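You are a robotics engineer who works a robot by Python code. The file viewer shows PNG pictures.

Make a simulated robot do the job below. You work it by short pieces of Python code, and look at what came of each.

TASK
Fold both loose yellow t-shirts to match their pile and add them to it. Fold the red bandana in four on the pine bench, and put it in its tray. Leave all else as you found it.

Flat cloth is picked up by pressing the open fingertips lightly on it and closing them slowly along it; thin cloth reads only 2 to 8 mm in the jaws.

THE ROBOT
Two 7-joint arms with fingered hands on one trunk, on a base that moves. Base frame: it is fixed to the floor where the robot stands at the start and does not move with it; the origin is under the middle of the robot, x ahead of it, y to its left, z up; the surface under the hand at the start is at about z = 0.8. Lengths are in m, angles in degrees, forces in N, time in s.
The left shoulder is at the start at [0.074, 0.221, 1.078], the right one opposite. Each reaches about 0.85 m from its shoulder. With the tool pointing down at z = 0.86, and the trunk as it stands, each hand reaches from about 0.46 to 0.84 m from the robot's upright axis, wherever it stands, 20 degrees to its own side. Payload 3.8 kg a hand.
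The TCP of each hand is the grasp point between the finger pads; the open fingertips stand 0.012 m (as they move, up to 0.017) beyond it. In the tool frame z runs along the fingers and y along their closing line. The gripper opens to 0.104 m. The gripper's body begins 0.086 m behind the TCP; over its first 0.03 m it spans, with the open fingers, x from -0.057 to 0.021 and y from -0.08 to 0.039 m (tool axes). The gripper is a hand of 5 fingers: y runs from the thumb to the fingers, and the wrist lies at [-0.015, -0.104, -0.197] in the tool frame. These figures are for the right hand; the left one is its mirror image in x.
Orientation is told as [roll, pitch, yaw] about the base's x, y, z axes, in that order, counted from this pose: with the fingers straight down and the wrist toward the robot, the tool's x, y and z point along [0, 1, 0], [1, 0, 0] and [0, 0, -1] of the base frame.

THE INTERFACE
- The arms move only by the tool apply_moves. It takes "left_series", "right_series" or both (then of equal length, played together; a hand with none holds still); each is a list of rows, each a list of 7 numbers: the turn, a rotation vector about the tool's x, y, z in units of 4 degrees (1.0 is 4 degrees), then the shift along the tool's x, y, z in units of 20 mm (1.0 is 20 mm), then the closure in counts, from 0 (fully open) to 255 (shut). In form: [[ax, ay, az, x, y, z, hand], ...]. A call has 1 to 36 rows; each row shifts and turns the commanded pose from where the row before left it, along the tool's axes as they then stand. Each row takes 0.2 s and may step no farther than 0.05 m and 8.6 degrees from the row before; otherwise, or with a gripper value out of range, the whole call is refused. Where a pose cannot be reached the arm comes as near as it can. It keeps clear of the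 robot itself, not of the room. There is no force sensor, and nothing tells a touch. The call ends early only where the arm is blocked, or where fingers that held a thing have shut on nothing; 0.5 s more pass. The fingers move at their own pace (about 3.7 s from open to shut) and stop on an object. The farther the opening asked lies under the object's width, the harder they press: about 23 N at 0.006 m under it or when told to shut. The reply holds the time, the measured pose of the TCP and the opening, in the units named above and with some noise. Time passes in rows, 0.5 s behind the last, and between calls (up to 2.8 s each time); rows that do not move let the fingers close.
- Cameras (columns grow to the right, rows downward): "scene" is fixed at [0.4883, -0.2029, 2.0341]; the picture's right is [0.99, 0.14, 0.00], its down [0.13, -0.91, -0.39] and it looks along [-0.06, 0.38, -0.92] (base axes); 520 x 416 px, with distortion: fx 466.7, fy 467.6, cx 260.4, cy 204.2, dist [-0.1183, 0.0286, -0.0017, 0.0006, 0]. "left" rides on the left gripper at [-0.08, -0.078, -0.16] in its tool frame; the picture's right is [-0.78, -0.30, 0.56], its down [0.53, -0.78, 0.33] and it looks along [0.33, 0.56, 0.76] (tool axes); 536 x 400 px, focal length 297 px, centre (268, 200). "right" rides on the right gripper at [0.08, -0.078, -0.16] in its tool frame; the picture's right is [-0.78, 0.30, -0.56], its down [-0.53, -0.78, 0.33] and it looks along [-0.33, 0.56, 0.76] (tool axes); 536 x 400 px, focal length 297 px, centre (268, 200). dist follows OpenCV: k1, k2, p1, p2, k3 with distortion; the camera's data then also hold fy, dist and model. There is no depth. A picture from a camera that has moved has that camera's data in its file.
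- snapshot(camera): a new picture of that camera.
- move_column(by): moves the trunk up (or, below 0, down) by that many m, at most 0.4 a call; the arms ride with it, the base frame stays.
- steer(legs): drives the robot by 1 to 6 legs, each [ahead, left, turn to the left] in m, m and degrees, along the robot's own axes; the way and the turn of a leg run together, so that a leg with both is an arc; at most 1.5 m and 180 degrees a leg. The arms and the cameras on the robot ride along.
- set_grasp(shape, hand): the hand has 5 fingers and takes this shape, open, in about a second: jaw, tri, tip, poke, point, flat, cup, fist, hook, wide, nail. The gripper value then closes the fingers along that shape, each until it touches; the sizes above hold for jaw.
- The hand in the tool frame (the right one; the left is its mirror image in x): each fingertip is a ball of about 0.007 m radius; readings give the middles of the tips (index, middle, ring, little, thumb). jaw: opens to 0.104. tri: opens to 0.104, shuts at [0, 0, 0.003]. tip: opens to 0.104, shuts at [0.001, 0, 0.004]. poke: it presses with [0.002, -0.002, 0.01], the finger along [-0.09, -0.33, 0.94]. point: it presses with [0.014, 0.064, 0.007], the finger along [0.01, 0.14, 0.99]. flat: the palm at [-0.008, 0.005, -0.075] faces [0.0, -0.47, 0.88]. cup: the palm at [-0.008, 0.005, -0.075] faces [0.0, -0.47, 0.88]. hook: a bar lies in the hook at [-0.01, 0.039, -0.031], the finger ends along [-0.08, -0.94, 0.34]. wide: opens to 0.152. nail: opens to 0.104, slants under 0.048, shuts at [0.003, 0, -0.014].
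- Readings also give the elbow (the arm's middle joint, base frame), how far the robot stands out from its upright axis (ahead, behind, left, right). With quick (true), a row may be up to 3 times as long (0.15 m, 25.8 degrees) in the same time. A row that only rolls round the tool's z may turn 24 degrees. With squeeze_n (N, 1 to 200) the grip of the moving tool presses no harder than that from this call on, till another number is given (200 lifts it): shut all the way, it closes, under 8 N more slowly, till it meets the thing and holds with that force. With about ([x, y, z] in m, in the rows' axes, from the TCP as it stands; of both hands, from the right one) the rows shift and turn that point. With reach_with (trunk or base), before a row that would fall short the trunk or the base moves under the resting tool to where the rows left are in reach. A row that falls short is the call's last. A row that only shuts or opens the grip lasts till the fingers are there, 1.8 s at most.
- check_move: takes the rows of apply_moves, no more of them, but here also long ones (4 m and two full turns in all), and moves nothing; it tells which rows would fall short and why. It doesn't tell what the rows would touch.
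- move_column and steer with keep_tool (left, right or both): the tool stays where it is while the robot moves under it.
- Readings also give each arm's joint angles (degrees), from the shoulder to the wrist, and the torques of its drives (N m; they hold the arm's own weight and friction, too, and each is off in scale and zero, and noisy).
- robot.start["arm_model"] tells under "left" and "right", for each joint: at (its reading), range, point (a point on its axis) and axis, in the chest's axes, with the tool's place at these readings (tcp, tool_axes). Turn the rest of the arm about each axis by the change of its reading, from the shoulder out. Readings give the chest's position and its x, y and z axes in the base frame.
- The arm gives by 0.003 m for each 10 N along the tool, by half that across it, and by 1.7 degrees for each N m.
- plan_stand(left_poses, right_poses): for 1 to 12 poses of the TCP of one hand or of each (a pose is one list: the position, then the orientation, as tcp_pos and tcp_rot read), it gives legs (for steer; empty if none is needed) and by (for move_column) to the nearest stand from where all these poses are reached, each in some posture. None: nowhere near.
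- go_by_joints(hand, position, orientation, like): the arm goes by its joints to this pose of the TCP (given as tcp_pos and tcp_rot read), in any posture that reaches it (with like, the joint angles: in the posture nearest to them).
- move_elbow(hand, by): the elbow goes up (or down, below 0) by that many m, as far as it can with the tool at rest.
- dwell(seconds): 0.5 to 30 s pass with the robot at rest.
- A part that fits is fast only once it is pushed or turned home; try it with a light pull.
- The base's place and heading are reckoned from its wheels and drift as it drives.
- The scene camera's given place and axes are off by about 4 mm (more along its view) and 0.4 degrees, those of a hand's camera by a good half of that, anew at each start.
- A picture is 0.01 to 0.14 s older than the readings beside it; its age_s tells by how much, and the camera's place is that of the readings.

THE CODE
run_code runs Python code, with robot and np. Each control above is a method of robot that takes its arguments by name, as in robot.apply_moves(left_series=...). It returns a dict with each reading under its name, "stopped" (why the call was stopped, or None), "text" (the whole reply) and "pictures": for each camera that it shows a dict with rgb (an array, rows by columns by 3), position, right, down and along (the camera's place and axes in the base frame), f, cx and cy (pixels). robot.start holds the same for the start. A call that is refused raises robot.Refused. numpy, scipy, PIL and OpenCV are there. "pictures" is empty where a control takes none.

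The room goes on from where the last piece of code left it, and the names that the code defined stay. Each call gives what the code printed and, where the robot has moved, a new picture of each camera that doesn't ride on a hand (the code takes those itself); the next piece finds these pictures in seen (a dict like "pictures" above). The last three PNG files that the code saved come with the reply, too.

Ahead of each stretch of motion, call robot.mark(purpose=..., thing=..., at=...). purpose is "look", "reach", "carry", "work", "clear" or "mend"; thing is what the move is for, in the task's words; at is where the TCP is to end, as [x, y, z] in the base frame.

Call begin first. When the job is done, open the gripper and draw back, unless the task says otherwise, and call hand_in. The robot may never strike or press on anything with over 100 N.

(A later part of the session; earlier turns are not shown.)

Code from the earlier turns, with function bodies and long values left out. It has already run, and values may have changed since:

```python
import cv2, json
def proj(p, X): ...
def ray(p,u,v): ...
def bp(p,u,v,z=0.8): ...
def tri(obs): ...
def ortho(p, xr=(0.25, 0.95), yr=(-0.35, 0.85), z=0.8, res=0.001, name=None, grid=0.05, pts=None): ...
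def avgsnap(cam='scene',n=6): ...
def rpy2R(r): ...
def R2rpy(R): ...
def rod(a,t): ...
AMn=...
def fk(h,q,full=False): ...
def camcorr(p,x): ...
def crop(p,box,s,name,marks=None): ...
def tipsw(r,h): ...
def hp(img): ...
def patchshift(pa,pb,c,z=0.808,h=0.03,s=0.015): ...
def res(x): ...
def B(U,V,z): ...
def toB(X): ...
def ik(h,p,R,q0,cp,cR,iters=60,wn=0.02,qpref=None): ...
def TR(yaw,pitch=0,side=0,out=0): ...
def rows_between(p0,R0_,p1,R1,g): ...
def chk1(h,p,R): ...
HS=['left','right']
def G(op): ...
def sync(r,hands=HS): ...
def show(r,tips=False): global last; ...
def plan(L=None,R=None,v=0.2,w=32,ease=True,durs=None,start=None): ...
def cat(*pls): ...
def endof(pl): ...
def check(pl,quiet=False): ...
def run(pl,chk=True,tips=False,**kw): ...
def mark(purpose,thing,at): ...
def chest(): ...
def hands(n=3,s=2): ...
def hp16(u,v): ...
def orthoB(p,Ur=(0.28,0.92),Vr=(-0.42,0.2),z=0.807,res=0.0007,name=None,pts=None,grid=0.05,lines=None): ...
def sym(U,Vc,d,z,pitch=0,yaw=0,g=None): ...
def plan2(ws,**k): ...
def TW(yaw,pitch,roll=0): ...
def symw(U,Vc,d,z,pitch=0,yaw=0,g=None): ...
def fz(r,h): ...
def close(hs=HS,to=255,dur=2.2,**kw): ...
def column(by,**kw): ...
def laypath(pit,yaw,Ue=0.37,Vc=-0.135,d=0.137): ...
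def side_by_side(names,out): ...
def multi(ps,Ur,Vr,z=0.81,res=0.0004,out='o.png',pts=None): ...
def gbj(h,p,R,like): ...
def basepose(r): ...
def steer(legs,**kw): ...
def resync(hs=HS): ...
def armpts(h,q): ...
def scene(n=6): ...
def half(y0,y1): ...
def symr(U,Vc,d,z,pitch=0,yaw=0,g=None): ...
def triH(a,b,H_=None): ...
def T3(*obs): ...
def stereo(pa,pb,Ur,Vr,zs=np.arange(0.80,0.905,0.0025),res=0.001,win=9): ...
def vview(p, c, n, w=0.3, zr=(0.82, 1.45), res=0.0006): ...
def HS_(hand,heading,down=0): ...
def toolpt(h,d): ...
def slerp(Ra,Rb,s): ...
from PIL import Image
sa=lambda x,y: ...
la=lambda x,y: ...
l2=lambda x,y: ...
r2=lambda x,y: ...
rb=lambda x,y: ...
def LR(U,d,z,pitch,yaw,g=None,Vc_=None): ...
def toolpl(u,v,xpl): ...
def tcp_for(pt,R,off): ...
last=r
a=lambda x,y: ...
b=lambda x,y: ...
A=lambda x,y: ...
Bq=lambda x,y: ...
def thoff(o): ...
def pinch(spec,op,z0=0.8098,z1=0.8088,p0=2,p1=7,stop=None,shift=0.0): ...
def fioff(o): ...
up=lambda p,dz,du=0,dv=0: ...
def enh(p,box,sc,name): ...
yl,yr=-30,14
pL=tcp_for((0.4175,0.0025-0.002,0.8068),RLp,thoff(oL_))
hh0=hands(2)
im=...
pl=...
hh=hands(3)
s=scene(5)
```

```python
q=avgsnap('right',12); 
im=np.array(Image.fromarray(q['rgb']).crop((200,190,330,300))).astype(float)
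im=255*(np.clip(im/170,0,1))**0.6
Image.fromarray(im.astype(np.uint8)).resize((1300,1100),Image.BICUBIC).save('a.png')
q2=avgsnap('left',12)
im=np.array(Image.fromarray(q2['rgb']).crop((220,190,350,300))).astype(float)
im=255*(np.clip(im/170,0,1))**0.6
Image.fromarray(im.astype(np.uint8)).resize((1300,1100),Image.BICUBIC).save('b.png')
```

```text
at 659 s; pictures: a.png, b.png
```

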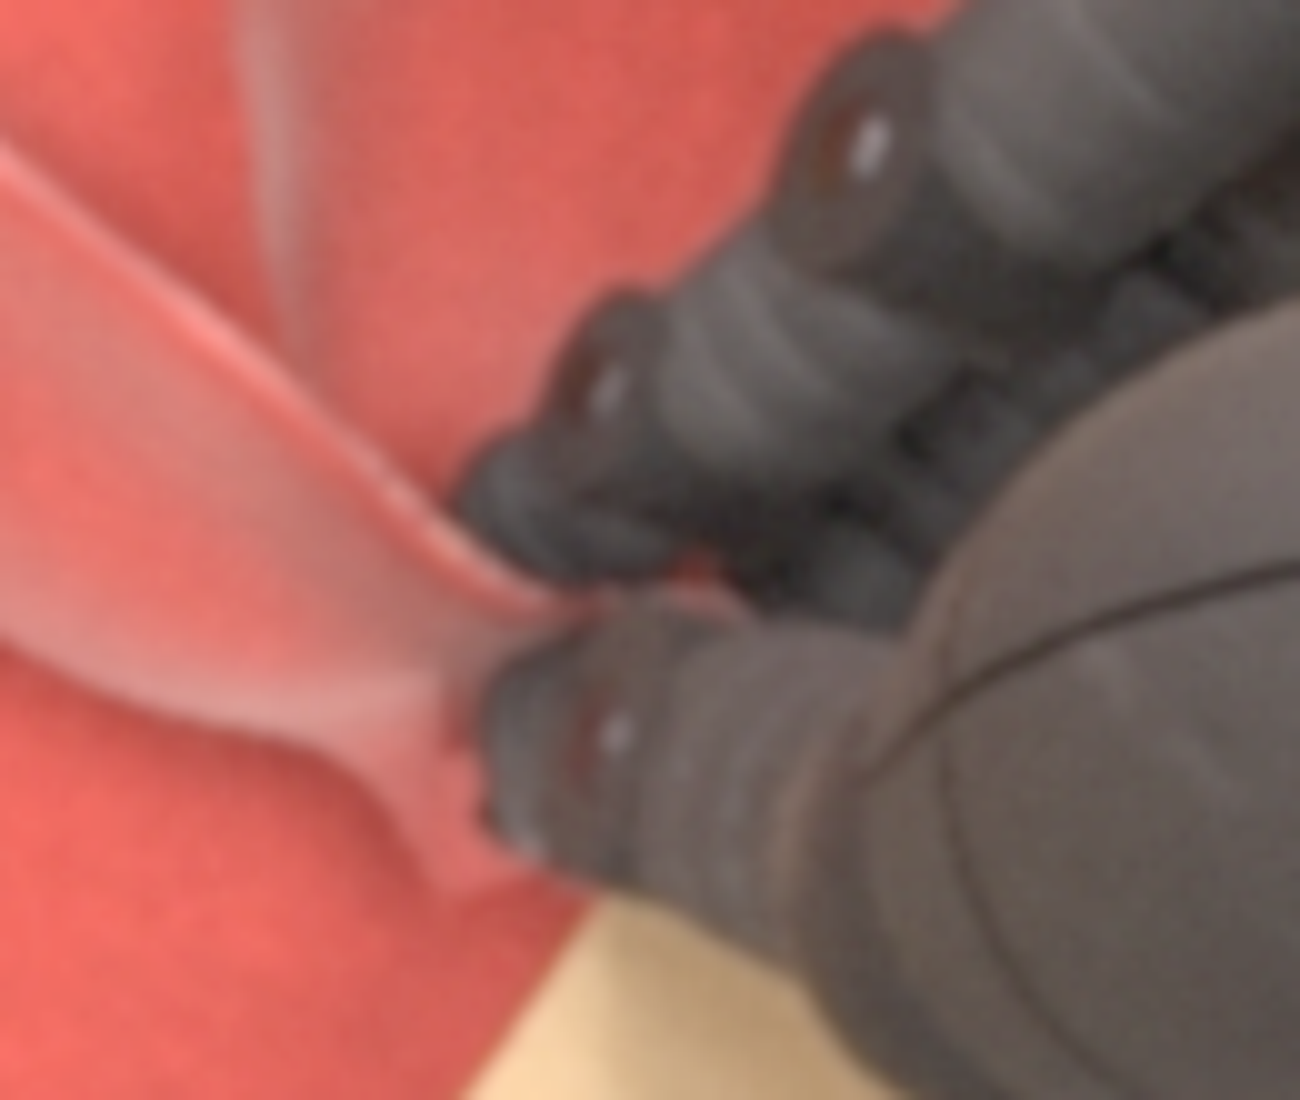

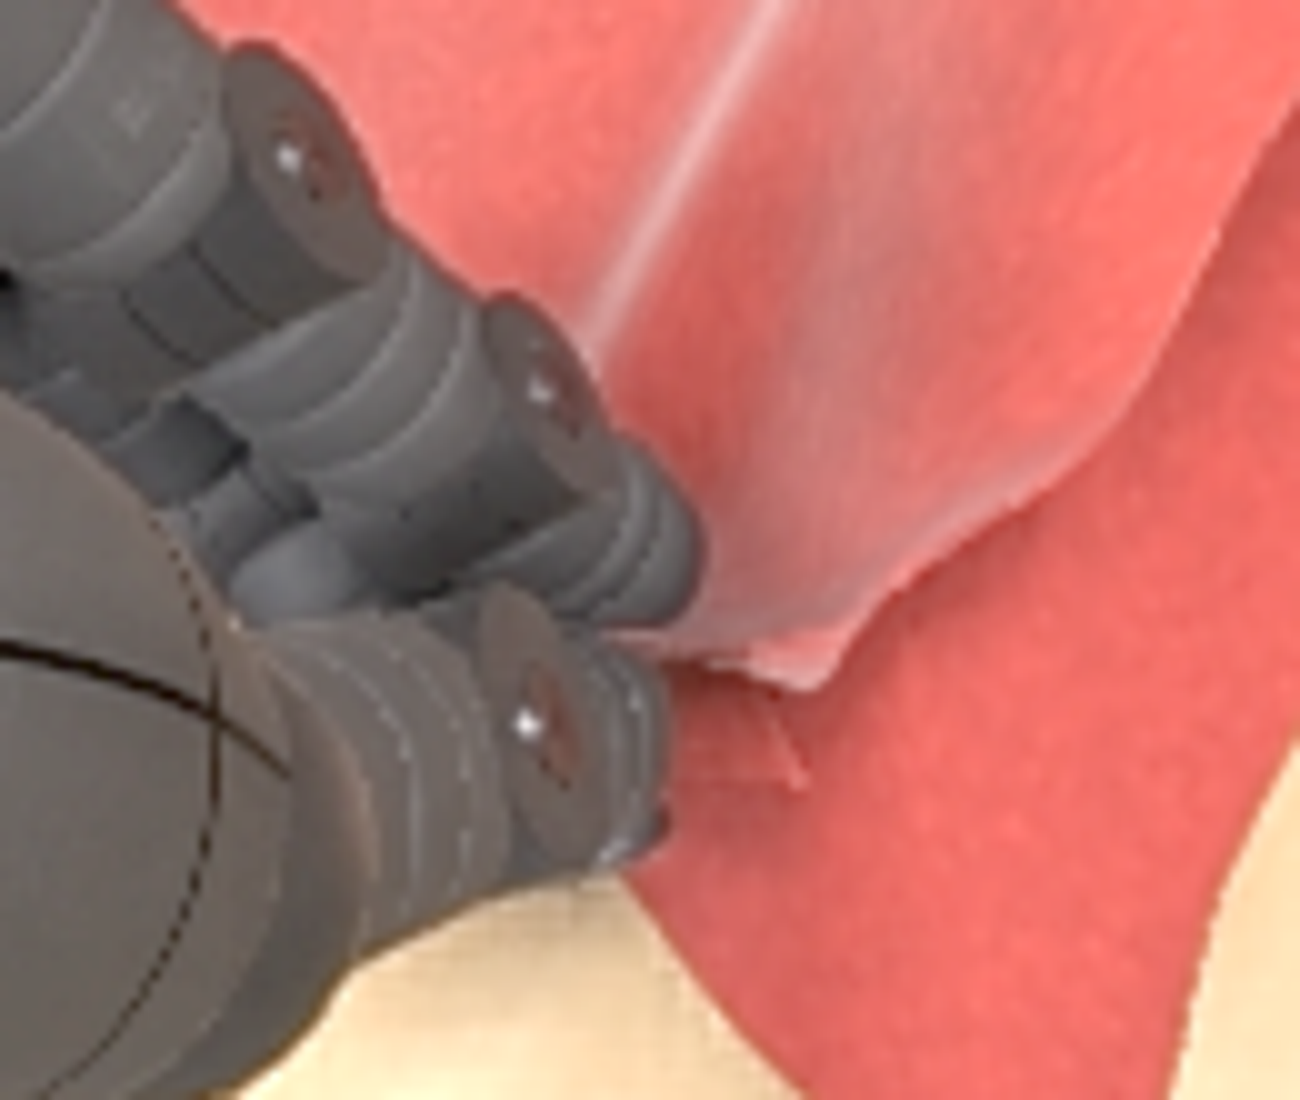

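```python
mark('work','red bandana',(0.457,0.001,0.819))
p1=plan(L=[((0.462,0.001,0.827),TW(-30,-6),None),((0.457,0.001,0.8195),TW(-30,-8),None)],R=[((0.501,-0.288,0.828),TW(14,-8),None),((0.498,-0.288,0.8205),TW(14,-10),None)],v=0.05)
run(p1)
mark('clear','red bandana',(0.455,0.005,0.87))
p2=plan(L=[((0.454,0.003,0.8215),TW(-30,-6),G(0.03)),((0.452,0.006,0.87),TW(-34,0),None)],R=[((0.494,-0.289,0.8225),TW(14,-8),G(0.036)),((0.495,-0.28,0.87),TW(20,0),None)],durs=[1.3,0.5],v=0.1)
run(p2,tips=True)
hh=hands(4); s=scene(6)
multi([s,hh['left'],hh['right']],(0.39,0.66),(-0.36,0.08),z=0.806,res=0.00075,out='o.png')
```

```text
t 660.8 stopped None chest [0.0611, -0.1287, 1.0866] base [0.0252, -0.138, 10.8]
  left B [0.4561 0.0022 0.8192] err mm [-0.9  1.2 -0.3] deg [-0.7  0.2  0.3] gap 0.0 q [52.1, 55.5, -44.8, 128.1, 55.0, -79.4, 27.7] tq [9.1, 5.93, 5.64, 1.38, -0.73, -0.73, -0.09]
  right B [ 0.4985 -0.287   0.8205] err mm [0.5 1.  0. ] deg [-0.   0.1  0.1] gap 0.0 q [57.8, 49.1, -47.4, 119.4, 50.0, -86.9, 39.8] tq [11.45, 4.17, 4.42, 2.01, -1.23, -0.56, -0.24]
t 664.8 stopped None chest [0.0618, -0.1286, 1.0864] base [0.0253, -0.138, 10.8]
  left B [0.4515 0.0087 0.8678] err mm [-0.5  2.7 -2.2] deg [-0.3  0.1  0.3] gap 0.0288 q [50.8, 63.1, -37.4, 134.2, 61.7, -73.0, 24.6] tq [9.29, 4.15, 6.39, 1.95, -0.27, 0.65, 0.16]
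     tips [[-0.0064, 0.022, 0.0043], [0.0113, 0.0215, 0.0031], [0.0278, 0.0236, 0.0009], [0.0431, 0.0253, -0.0122], [0.0009, -0.0213, 0.0025]]
  right B [ 0.4955 -0.2809  0.8687] err mm [ 0.5 -0.9 -1.3] deg [ 0.1 -0.1  0.1] gap 0.0354 q [58.1, 54.7, -43.6, 127.6, 51.4, -80.9, 37.8] tq [10.38, 3.0, 4.9, 3.71, -0.46, 0.71, 0.01]
     tips [[0.0056, 0.0252, 0.0036], [-0.0108, 0.0249, 0.0046], [-0.0274, 0.0254, -0.0001], [-0.0425, 0.0271, -0.0117], [0.0003, -0.0255, 0.0028]]
at 665 s; pictures: scene, hands.png, o.png
```

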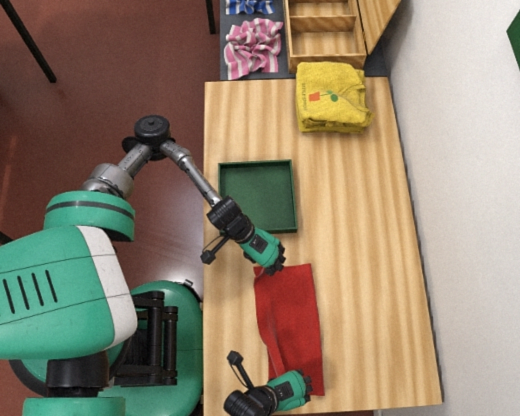

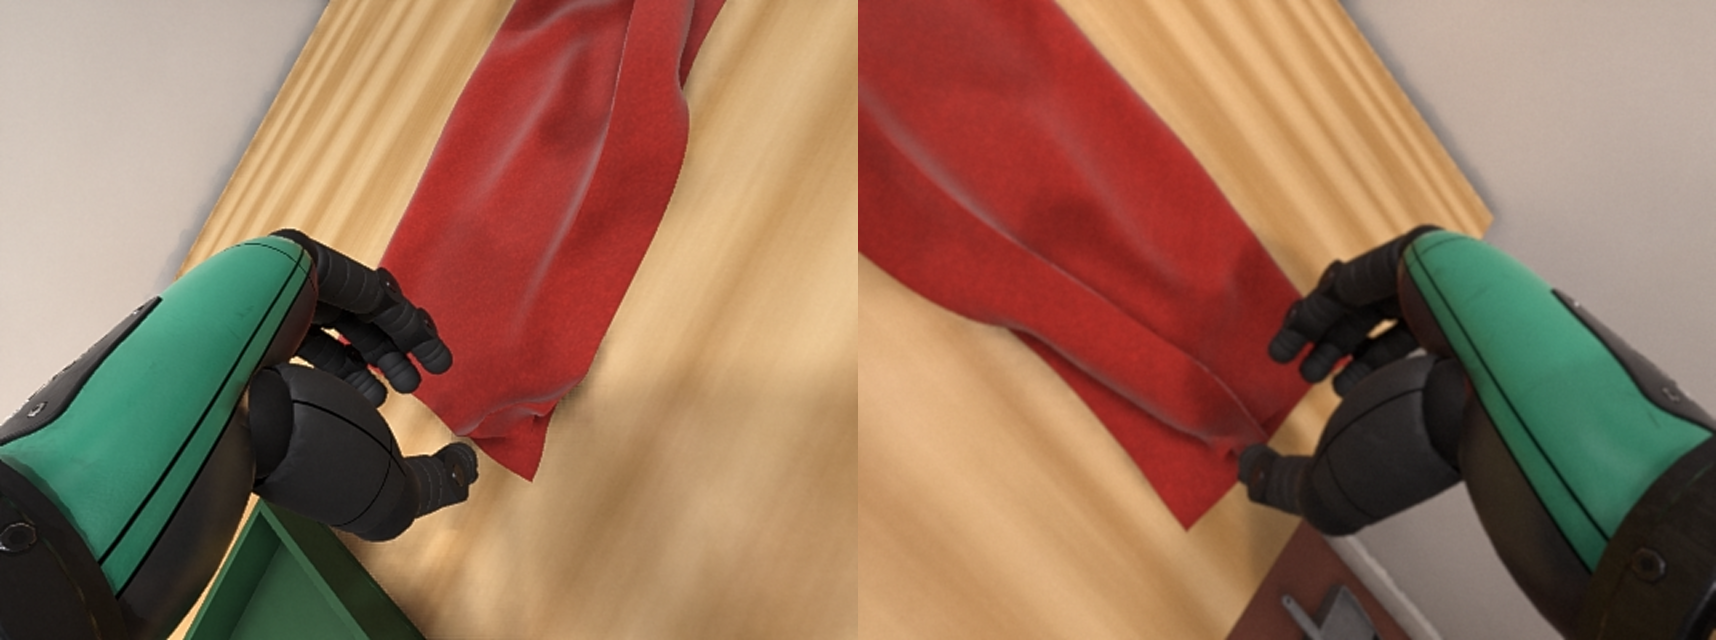

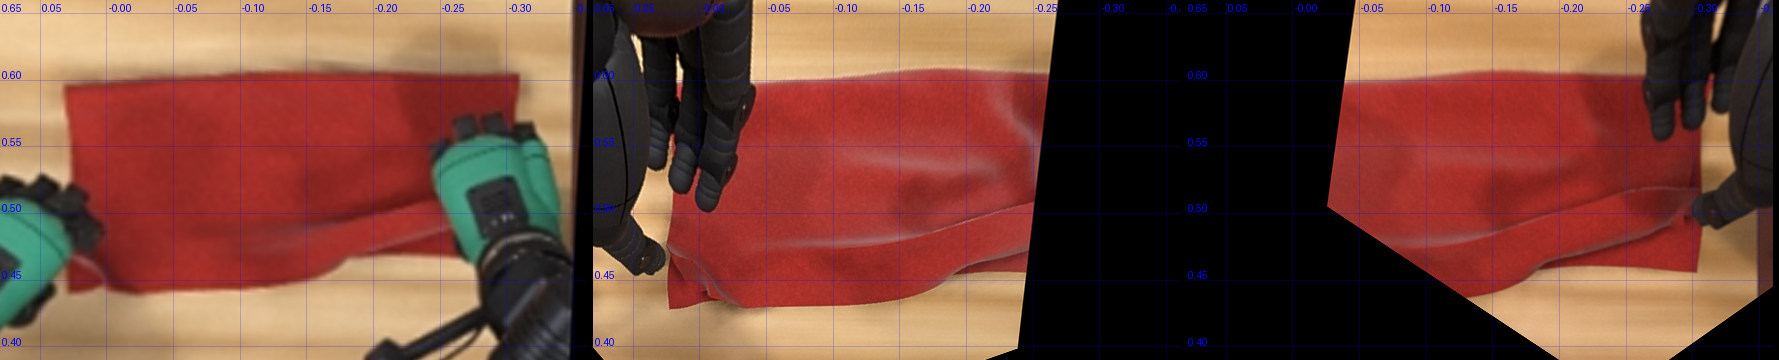

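```python
hh=hands(12)
def gam(p,box,sc,name):
    im=np.array(Image.fromarray(p['rgb']).crop(box)).astype(float); im=255*(np.clip((im-20)/170,0,1))**0.8
    Image.fromarray(im.astype(np.uint8)).resize((im.shape[1]*sc,im.shape[0]*sc),Image.BICUBIC).save(name)
gam(hh['left'],(265,210,385,315),10,'a.png'); gam(hh['right'],(80,170,290,345),6,'b.png'); crop(scene(10),(245,255,335,405),8,'c.png')
```

```text
at 665 s; pictures: a.png, b.png, c.png
```

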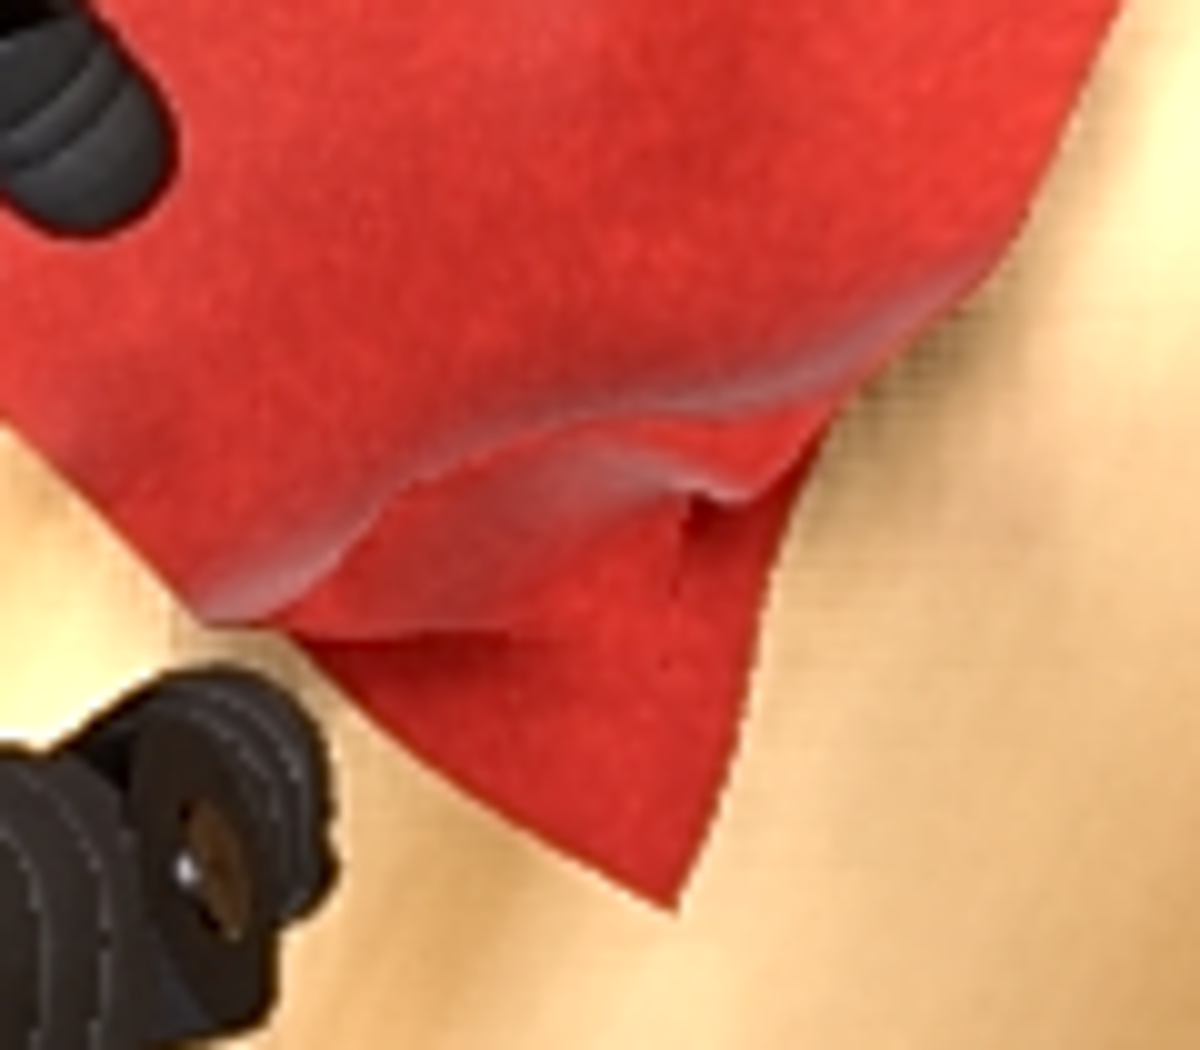

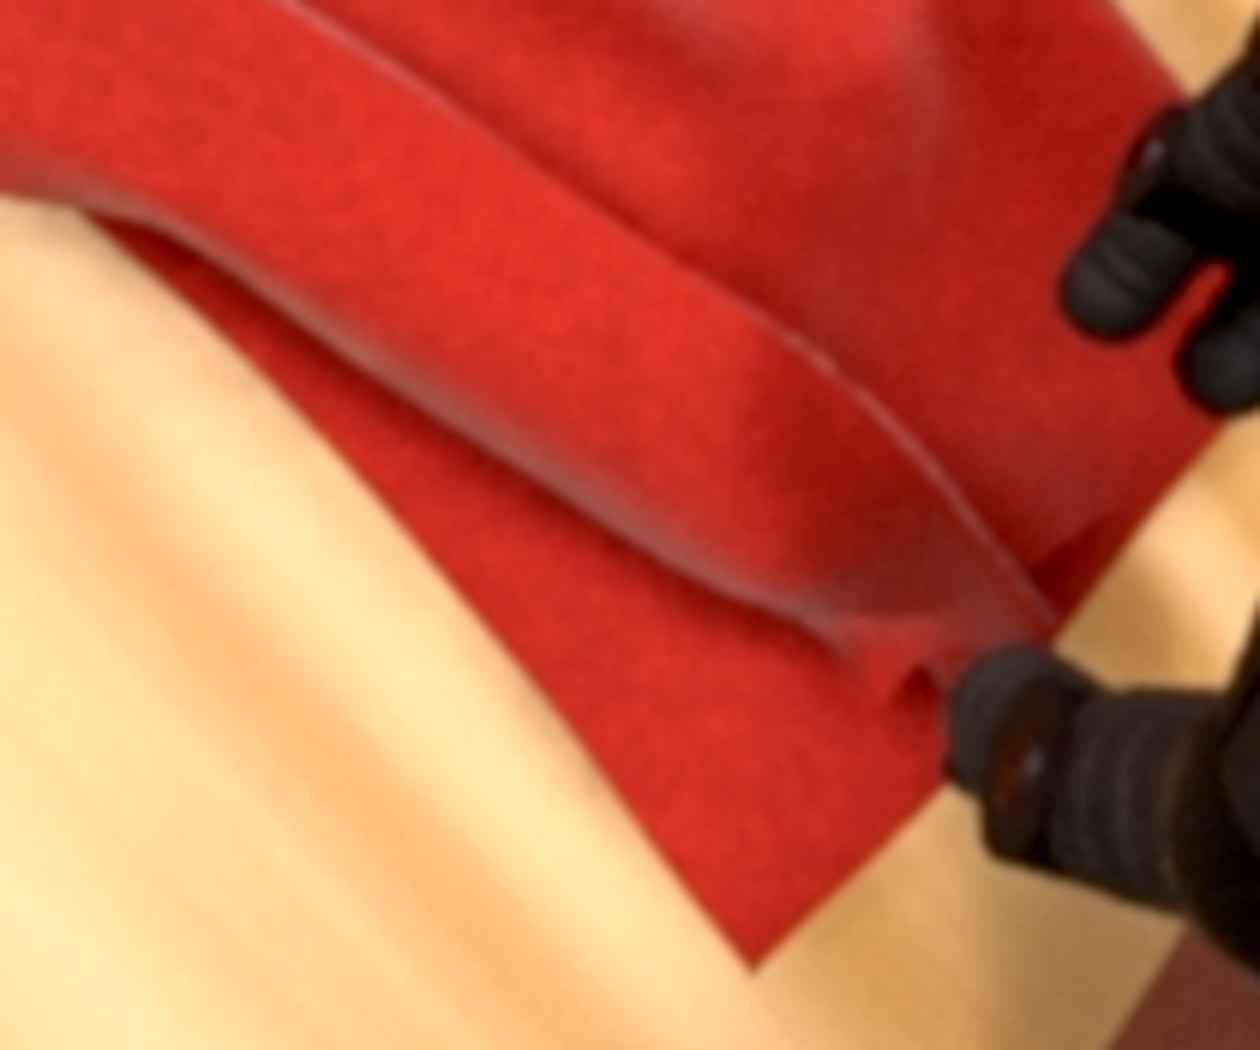

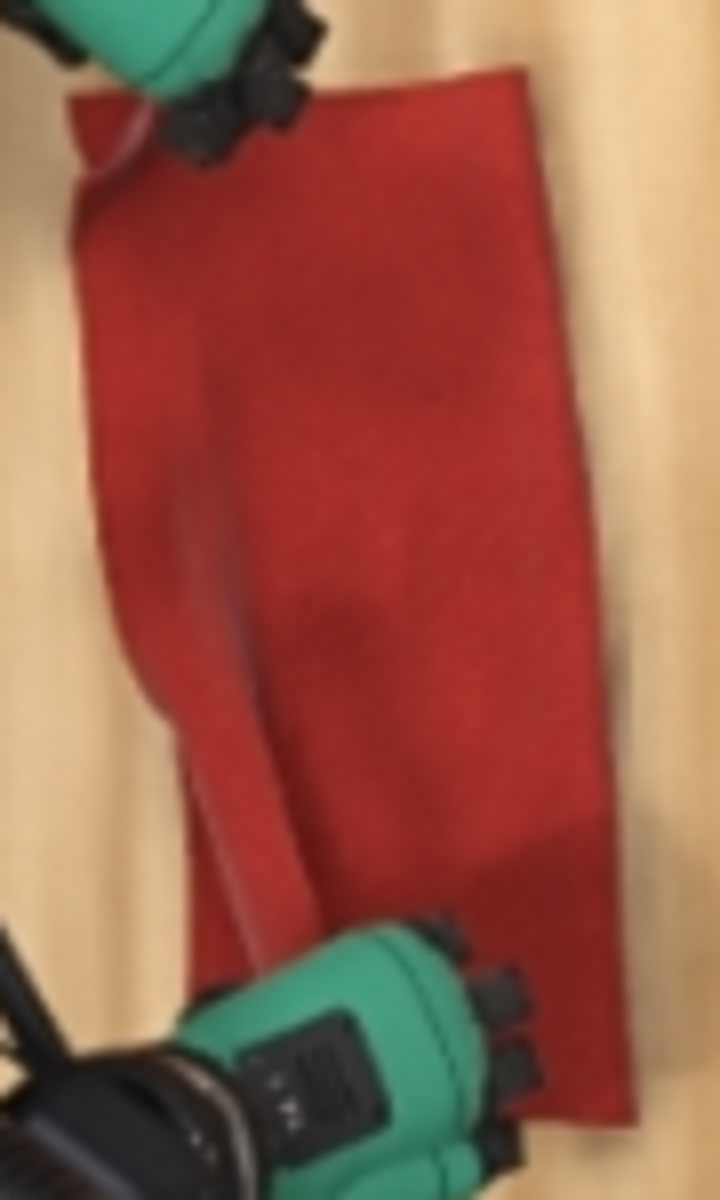

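```python
s=scene(10)
orthoB(s,(0.40,0.64),(-0.34,0.06),z=0.806,res=0.0004,name='o.png',grid=0.02)
print('NL',np.round(toB(bp(hh['left'],265+678/10-.5,210+912/10-.5,0.803)),4),'NR',np.round(toB(bp(hh['right'],80+752/6-.5,170+975/6-.5,0.803)),4))
for nm,(u,v),z in [('NL',(68,95),0.803),('FL',(527,68),0.81),('FR',(637,1125),0.81),('mid near',(118,600),0.805),('mid far',(603,600),0.81)]:
    print('scene',nm,np.round(toB(bp(s,245+u/8-.5,255+v/8-.5,z)),4))
Vm=-0.137; UN,UF=0.464,0.579
for yw in (90,80):
    pl=plan(L=[((UN,Vm,0.86),TW(-yw,3),G(0.04)),((UN,Vm,0.811),None,None),((UN,Vm,0.99),TW(-yw,0),None),((UN,-0.02,0.99),None,None),((UN,-0.09,0.965),None,None),((UN,-0.24,0.825),TW(-yw,-25),None)],
            R=[((UF,Vm,0.86),TW(yw,3),G(0.04)),((UF,Vm,0.811),None,None),((UF,Vm,0.99),TW(yw,0),None),((UF,-0.02,0.99),None,None),((UF,-0.09,0.965),None,None),((UF,-0.24,0.825),TW(yw,25),None)])
    check(pl)
    for h in HS:
        q=last[h+'_joint angles']
        for i in range(len(pl[h]['p'])):
            q,e=ik(h,pl[h]['p'][i],pl[h]['R'][i],q,*chest())
            if i%5==0 or i==len(pl[h]['p'])-1: print(yw,h,i,np.round(toB(pl[h]['p'][i]),3),np.round(q),round(e,4),armpts(h,q)[1])
print(AMn['left']['rg'])
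```

```text
NL [0.4292 0.0232 0.803 ] NR [ 0.4566 -0.3038  0.803 ]
scene NL [0.4408 0.0301 0.803 ]
scene FL [0.5961 0.0308 0.81  ]
scene FR [ 0.6041 -0.3088  0.81  ]
scene mid near [ 0.4506 -0.1393  0.805 ]
scene mid far [ 0.6067 -0.1472  0.81  ]
check 38 rows: every row is in reach
90 left 0 [0.452 0.006 0.87 ] [ 52.  62. -38. 134.  62. -74.  25.] 0.0001 [0.189 0.333 0.973]
90 left 5 [ 0.457 -0.051  0.87 ] [ 57.  51. -43. 126.  70. -74.   3.] 0.0 [0.229 0.298 0.951]
90 left 10 [ 0.462 -0.111  0.867] [ 63.  38. -48. 113.  80. -77. -20.] 0.0 [0.274 0.248 0.938]
90 left 15 [ 0.464 -0.136  0.862] [ 65.  33. -50. 107.  84. -79. -30.] 0.0 [0.291 0.222 0.935]
90 left 20 [ 0.464 -0.137  0.879] [ 68.  32. -50. 107.  84. -81. -28.] 0.0 [0.299 0.218 0.944]
90 left 25 [ 0.464 -0.093  0.99 ] [ 79.  33. -42. 105.  94. -94. -24.] 0.0 [0.318 0.225 0.995]
90 left 30 [ 0.464 -0.099  0.96 ] [ 76.  33. -44. 107.  92. -91. -25.] 0.0 [0.312 0.227 0.981]
90 left 35 [ 0.464 -0.214  0.862] [ 81.  11. -64.  91.  74. -91. -18.] 0.0 [0.35  0.115 0.981]
90 left 38 [ 0.464 -0.24   0.825] [ 82.   3. -71.  81.  70. -92. -18.] 0.0001 [0.353 0.069 0.985]
90 right 0 [ 0.495 -0.28   0.87 ] [ 58.  55. -44. 128.  51. -81.  38.] 0.0 [ 0.223 -0.585  0.962]
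90 right 5 [ 0.529 -0.223  0.87 ] [ 64.  44. -47. 112.  66. -74.   6.] 0.0 [ 0.264 -0.547  0.953]
90 right 10 [ 0.564 -0.163  0.867] [ 72.  29. -50.  88.  82. -77. -31.] 0.0 [ 0.315 -0.479  0.958]
90 right 15 [ 0.579 -0.138  0.862] [ 76.  20. -51.  75.  86. -81. -47.] 0.0001 [ 0.336 -0.439  0.967]
90 right 20 [ 0.579 -0.137  0.879] [ 78.  20. -52.  74.  87. -83. -46.] 0.0 [ 0.341 -0.436  0.977]
90 right 25 [ 0.579 -0.093  0.99 ] [ 93.  10. -51.  65.  88. -90. -39.] 0.0 [ 0.366 -0.388  1.045]
90 right 30 [ 0.579 -0.099  0.96 ] [ 89.  12. -52.  68.  87. -88. -40.] 0.0 [ 0.362 -0.398  1.027]
90 right 35 [ 0.579 -0.214  0.862] [ 67.  31. -40.  77.  99. -80. -60.] 0.0 [ 0.299 -0.493  0.942]
90 right 38 [ 0.579 -0.24   0.825] [ 59.  32. -36.  73. 106. -79. -72.] 0.0001 [ 0.278 -0.501  0.919]
check 35 rows: every row is in reach
80 left 0 [0.452 0.006 0.87 ] [ 52.  62. -38. 134.  62. -74.  25.] 0.0001 [0.189 0.333 0.973]
80 left 5 [ 0.458 -0.062  0.87 ] [ 58.  49. -44. 126.  68. -74.   5.] 0.0 [0.235 0.292 0.947]
80 left 10 [ 0.463 -0.123  0.866] [ 63.  37. -49. 115.  76. -76. -14.] 0.0002 [0.276 0.242 0.935]
80 left 15 [ 0.464 -0.137  0.812] [ 59.  35. -52. 110.  74. -71. -22.] 0.0 [0.269 0.233 0.916]
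80 left 20 [ 0.464 -0.137  0.981] [ 79.  29. -46. 108.  85. -90. -11.] 0.0 [0.327 0.205 0.99 ]
80 left 25 [ 0.464 -0.026  0.988] [ 73.  44. -35. 111.  95. -93. -21.] 0.0 [0.28  0.274 0.99 ]
80 left 30 [ 0.464 -0.168  0.911] [ 77.  24. -54. 105.  77. -88. -10.] 0.0 [0.332 0.178 0.973]
80 left 35 [ 0.464 -0.24   0.825] [ 82.   3. -70.  82.  67. -92.  -8.] 0.0001 [0.352 0.071 0.981]
80 right 0 [ 0.495 -0.28   0.87 ] [ 58.  55. -44. 128.  51. -81.  38.] 0.0 [ 0.223 -0.585  0.962]
80 right 5 [ 0.535 -0.212  0.87 ] [ 65.  42. -48. 111.  65. -74.   6.] 0.0 [ 0.271 -0.538  0.952]
80 right 10 [ 0.571 -0.151  0.866] [ 73.  27. -51.  87.  79. -75. -28.] 0.0 [ 0.319 -0.471  0.957]
80 right 15 [ 0.579 -0.137  0.812] [ 70.  23. -53.  80.  80. -72. -39.] 0.0 [ 0.319 -0.451  0.941]
80 right 20 [ 0.579 -0.137  0.981] [ 88.  19. -49.  77.  85. -88. -29.] 0.0 [ 0.355 -0.433  1.024]
80 right 25 [ 0.579 -0.026  0.988] [ 94.   3. -54.  63.  81. -83. -26.] 0.0 [ 0.368 -0.348  1.051]
80 right 30 [ 0.579 -0.168  0.911] [ 76.  27. -46.  84.  87. -79. -36.] 0.0 [ 0.324 -0.474  0.973]
80 right 35 [ 0.579 -0.24   0.825] [ 54.  37. -34.  83. 102. -69. -62.] 0.0002 [ 0.254 -0.52   0.909]
[[ -66.  170.]
 [ -23.  147.]
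 [-147.  147.]
 [   2.  144.]
 [-164.  164.]
 [-115.  115.]
 [-172.  172.]]
at 665 s; pictures: scene, o.png
```

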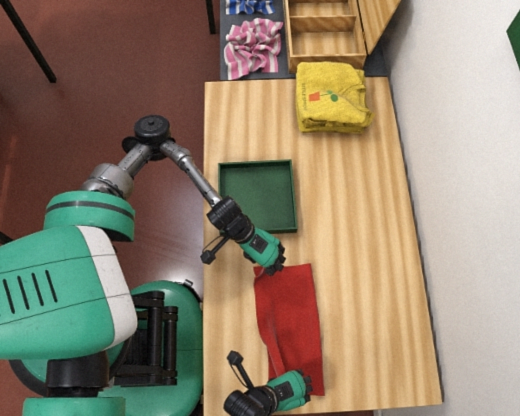

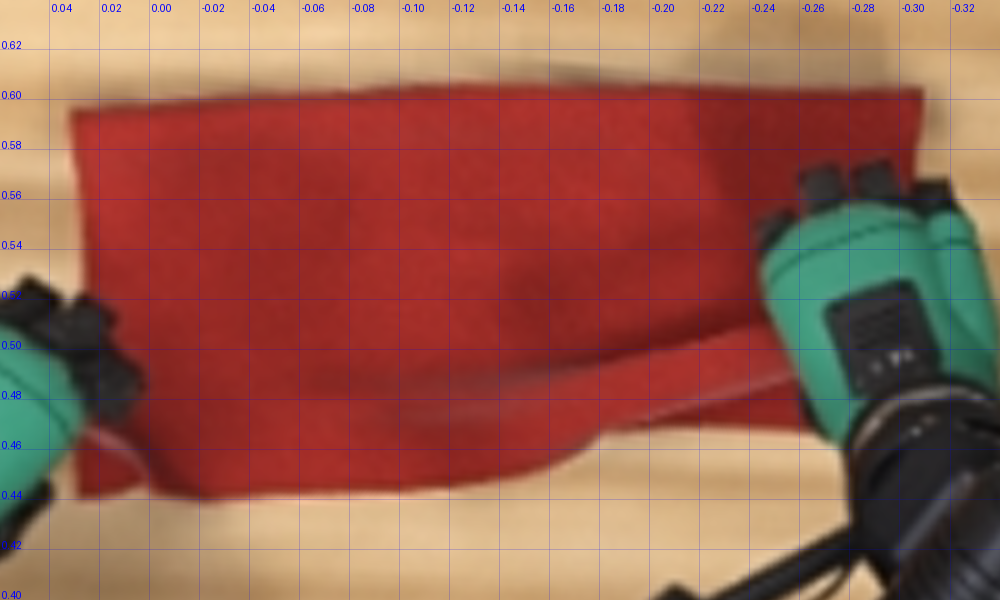

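```python
Vm=-0.1375; UN,UF=0.471,0.579; YW=87; OP=0.04
mark('reach','red bandana',(UN,Vm,0.811))
pl=plan(L=[((UN,Vm-0.002,0.855),TW(-YW,3),G(OP))],R=[((UF,Vm+0.001,0.855),TW(YW,3),G(OP))],w=36)
run(pl,tips=True)
print(armpts('left',last['left_joint angles']),armpts('right',last['right_joint angles']))
hh=hands(4); s=scene(4)
multi([s,hh['left'],hh['right']],(0.39,0.66),(-0.36,0.08),z=0.806,res=0.00075,out='o.png')
```

```text
t 667.7 stopped None chest [0.0619, -0.1288, 1.0859] base [0.0253, -0.138, 10.8]
  left B [ 0.4689 -0.1372  0.8531] err mm [-2.1  2.3 -1.9] deg [0.2 0.4 0.4] gap 0.0392 q [65.2, 33.3, -51.1, 107.2, 81.8, -76.6, -28.3] tq [12.62, 0.87, 6.94, 3.56, 0.3, 0.74, 0.2]
     tips [[-0.0061, 0.0266, 0.0037], [0.0106, 0.027, 0.0048], [0.0281, 0.0268, 0.0004], [0.0426, 0.0293, -0.0118], [-0.0005, -0.0271, 0.0029]]
  right B [ 0.5789 -0.1375  0.854 ] err mm [-0.1 -1.  -1. ] deg [-0.1 -0.2  0.1] gap 0.0398 q [74.5, 21.0, -50.8, 76.8, 84.2, -79.0, -44.2] tq [16.07, -1.4, 4.16, 4.91, 0.53, 0.62, -0.02]
     tips [[0.0062, 0.0276, 0.0033], [-0.0111, 0.0267, 0.0036], [-0.028, 0.0273, 0.0007], [-0.0436, 0.0285, -0.0116], [0.0005, -0.0286, 0.0029]]
[[ 0.075  0.083  1.077]
 [ 0.29   0.224  0.935]
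 [ 0.477 -0.023  1.046]] [[ 0.076 -0.359  1.077]
 [ 0.332 -0.442  0.96 ]
 [ 0.587 -0.253  1.046]]
at 668 s; pictures: scene, hands.png, o.png
```

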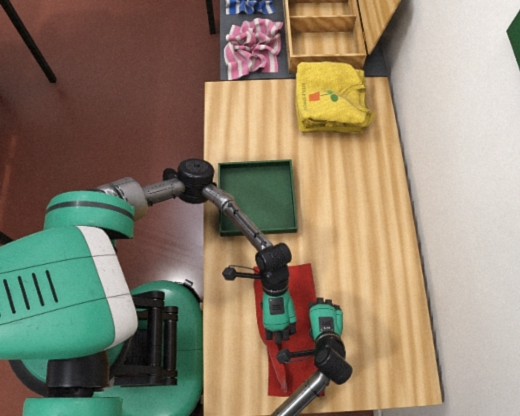

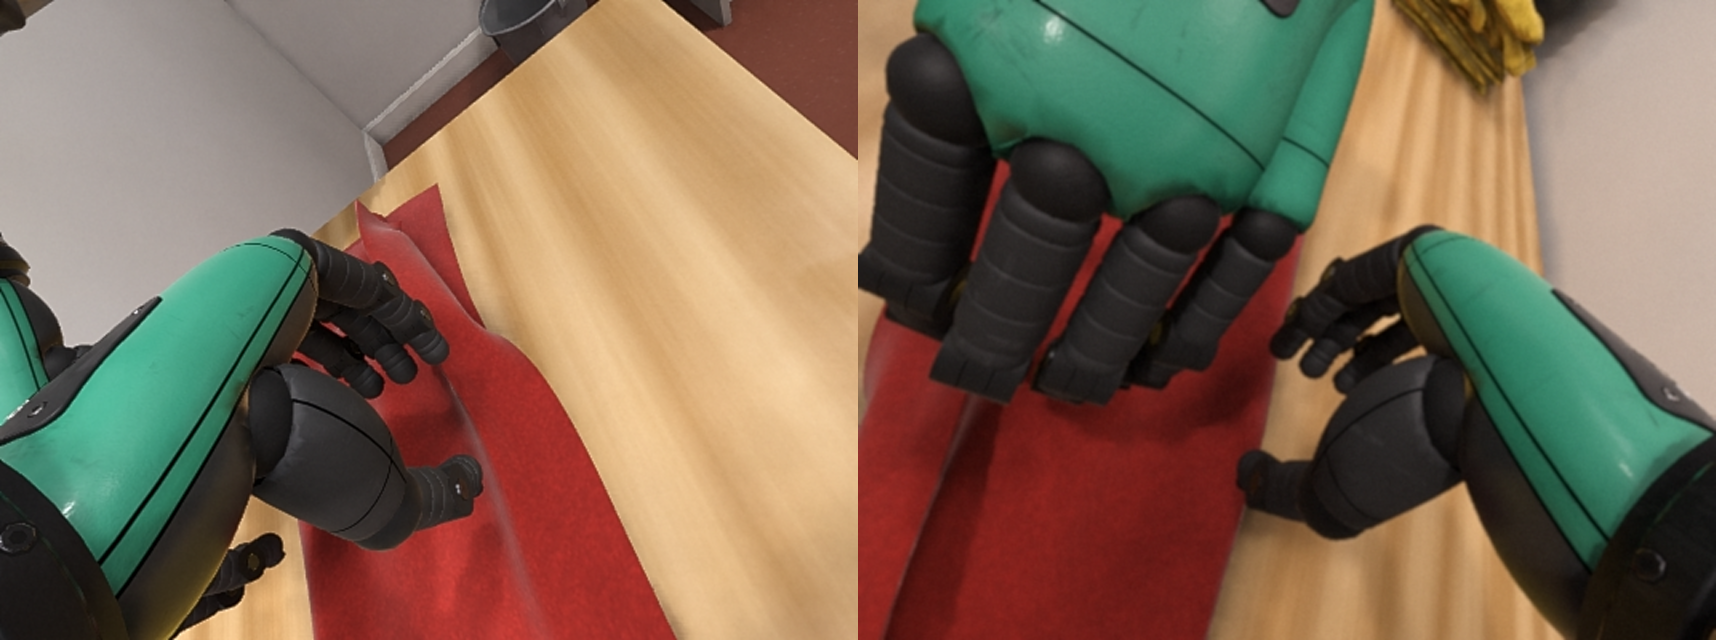

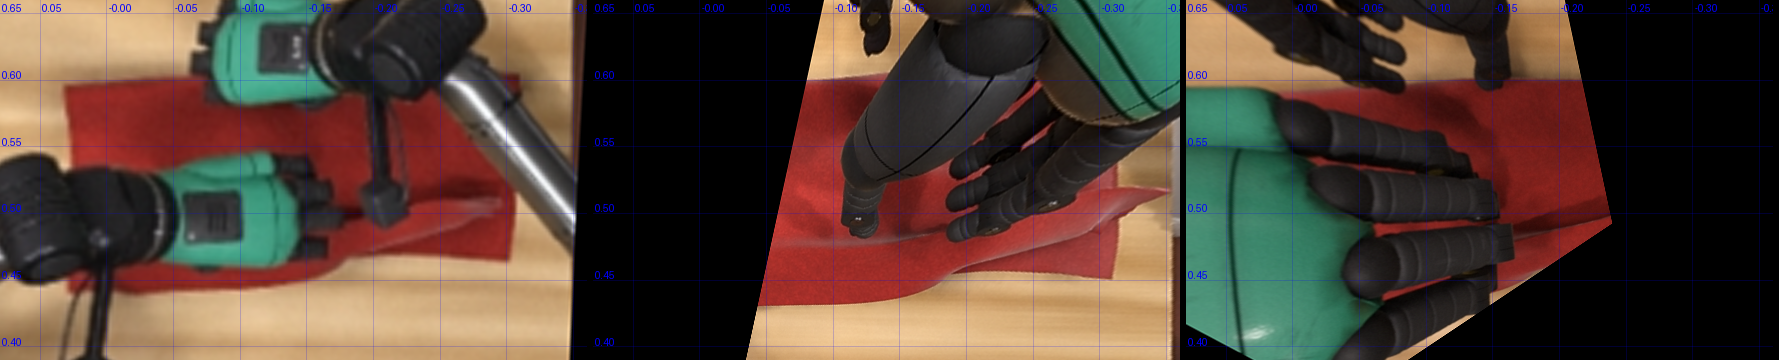

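```python
UN=0.473
pl=plan(L=[((UN,Vm-0.002,0.822),None,None),((UN,Vm-0.002,0.8112),None,None)],R=[((UF,Vm+0.001,0.822),None,None),((UF,Vm+0.001,0.8108),None,None)],v=0.06)
run(pl,tips=True)
hh0=hands(2)
pl=plan(L=[((UN,Vm-0.002,0.8105),TW(-YW,5),G(0.016))],R=[((UF,Vm+0.001,0.8101),TW(YW,5),G(0.016))],durs=[1.2],ease=False)
run(pl,chk=False,tips=True)
hh=hands(2)
im=np.vstack([np.hstack([cv2.resize(q[h]['rgb'][150:370,(180 if h=='left' else 120):(420 if h=='left' else 360)],None,fx=3,fy=3,interpolation=cv2.INTER_CUBIC) for h in HS]) for q in (hh0,hh)]); Image.fromarray(im).save('a.png')
```

```text
t 669.6 stopped None chest [0.0597, -0.1292, 1.0862] base [0.0253, -0.138, 10.8]
  left B [ 0.4713 -0.1375  0.8153] err mm [-1.7  2.   4.1] deg [0.3 0.8 0.2] gap 0.0396 q [61.7, 33.4, -52.9, 105.3, 79.1, -73.2, -31.5] tq [8.64, 1.28, 1.92, 1.56, -0.22, -0.28, 0.13]
     tips [[-0.0061, 0.0266, 0.0037], [0.0106, 0.027, 0.0048], [0.0281, 0.0268, 0.0004], [0.0426, 0.0293, -0.0118], [0.0013, -0.027, 0.0029]]
  right B [ 0.5786 -0.1369  0.8143] err mm [-0.4 -0.4  3.5] deg [ 0.1 -0.4 -0. ] gap 0.0396 q [71.0, 20.5, -51.8, 74.9, 82.5, -76.0, -47.5] tq [11.6, -0.94, 0.46, 3.26, -0.1, -0.05, 0.0]
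     tips [[0.0062, 0.0276, 0.0033], [-0.0111, 0.0267, 0.0036], [-0.028, 0.0273, 0.0007], [-0.0436, 0.0285, -0.0116], [-0.0009, -0.0267, 0.0026]]
t 671.3 stopped None chest [0.0608, -0.1292, 1.086] base [0.0253, -0.138, 10.8]
  left B [ 0.472  -0.1378  0.8127] err mm [-1.   1.7  2.2] deg [-0.3  0.6  0.4] gap 0.0158 q [60.0, 34.2, -51.8, 105.4, 80.6, -71.2, -33.6] tq [9.56, 2.56, 3.73, 2.26, -0.23, -0.43, 0.08]
     tips [[-0.0063, 0.011, 0.003], [0.0107, 0.0164, 0.0035], [0.0276, 0.0111, 0.0015], [0.0425, 0.0125, -0.0122], [-0.0021, -0.0044, -0.0005]]
  right B [ 0.5785 -0.1367  0.8116] err mm [-0.5 -0.2  1.5] deg [-0.4 -0.2 -0.1] gap 0.0139 q [69.5, 21.1, -50.5, 75.3, 84.0, -74.8, -49.1] tq [13.3, -0.25, 2.39, 4.29, -0.13, 0.15, -0.05]
     tips [[0.0069, 0.0122, 0.003], [-0.01, 0.012, 0.0026], [-0.0281, 0.0096, 0.0], [-0.0424, 0.0108, -0.012], [0.0012, -0.004, 0.0002]]
at 672 s; pictures: scene, hands.png, a.png
```

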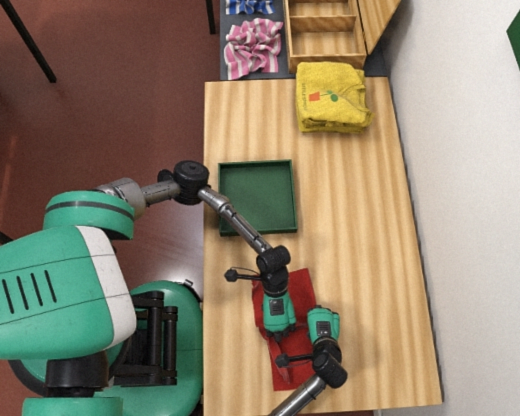

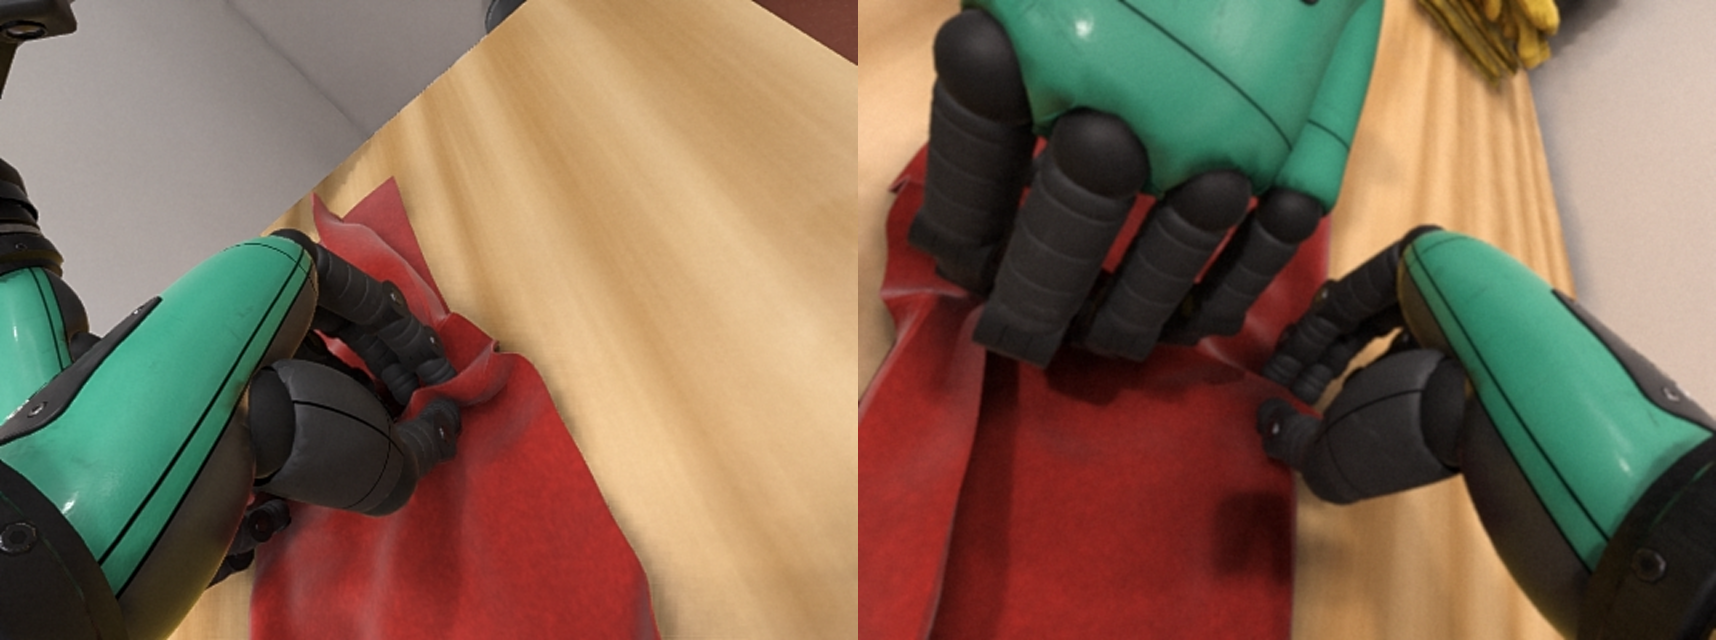

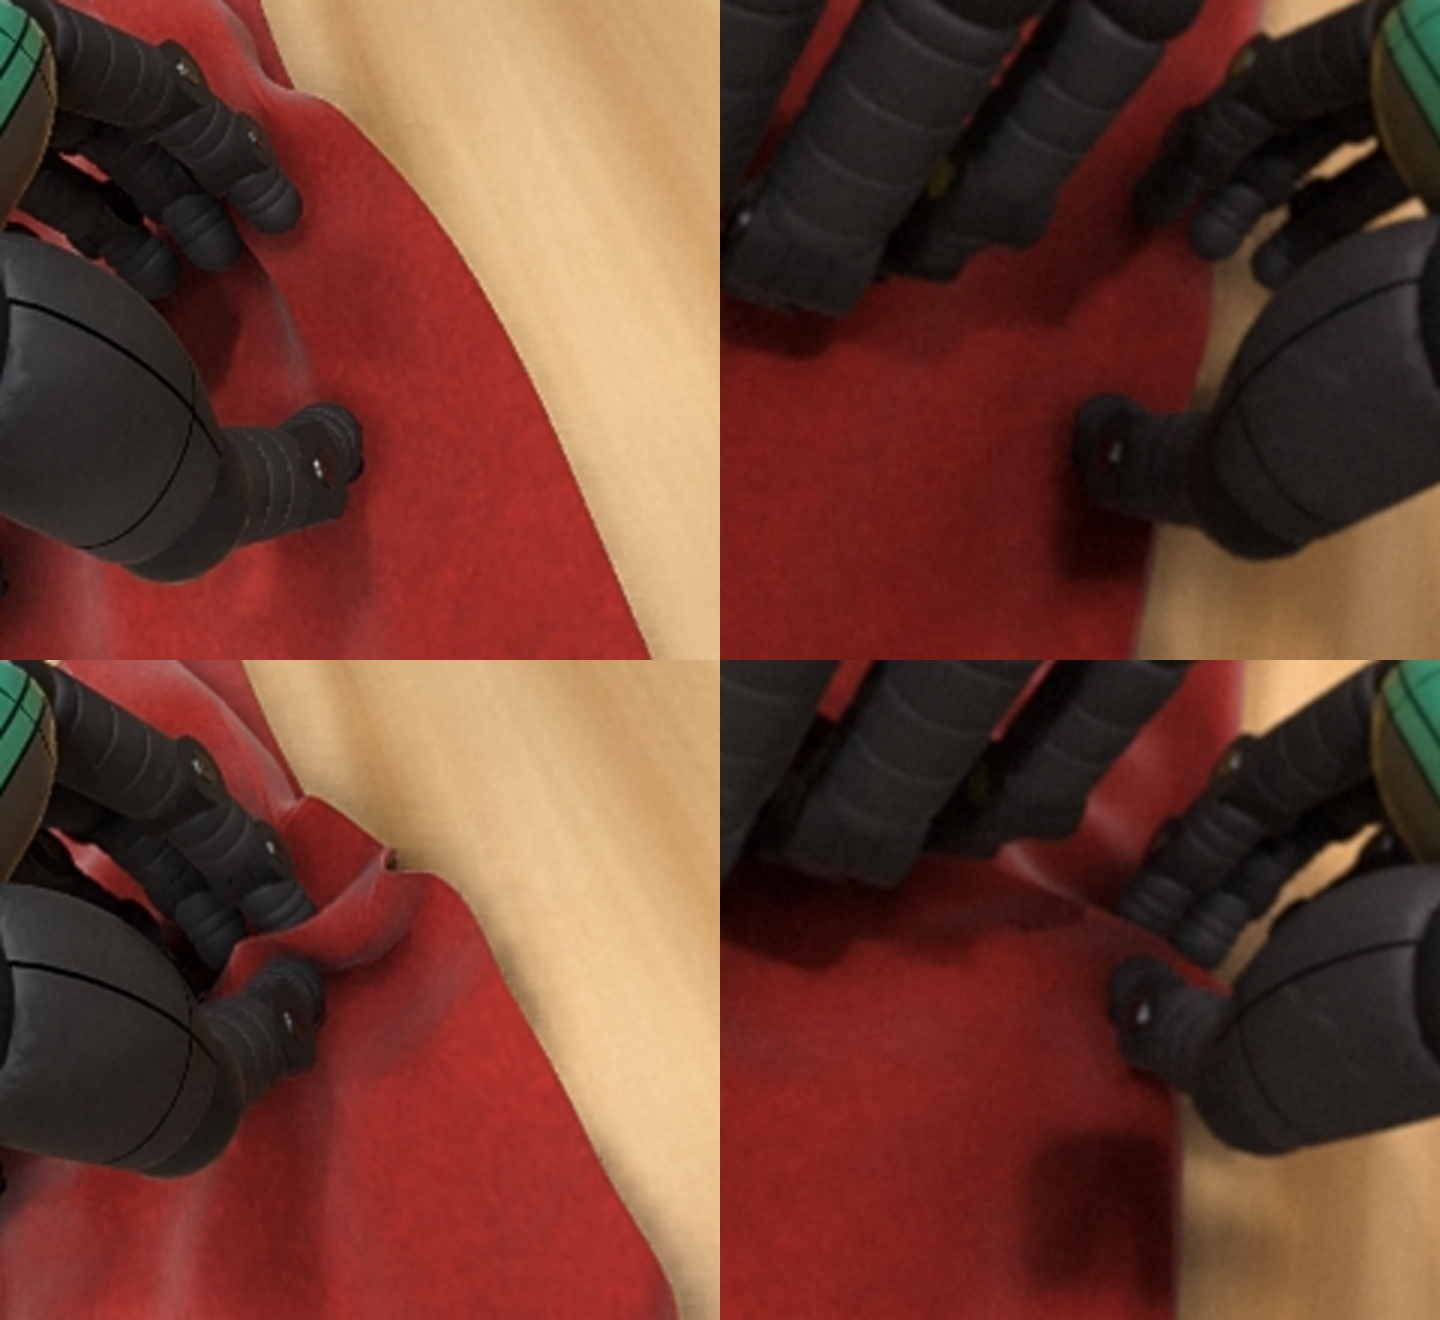

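```python
s=scene(8)
orthoB(s,(0.40,0.64),(-0.34,0.06),z=0.806,res=0.0004,name='o.png',grid=0.02)
q=avgsnap('right',10)
im=np.array(Image.fromarray(q['rgb']).crop((170,170,320,300))).astype(float); im=255*(np.clip(im/150,0,1))**0.6
Image.fromarray(im.astype(np.uint8)).resize((1200,1040),Image.BICUBIC).save('a.png')
```

```text
at 672 s; pictures: o.png, a.png
```

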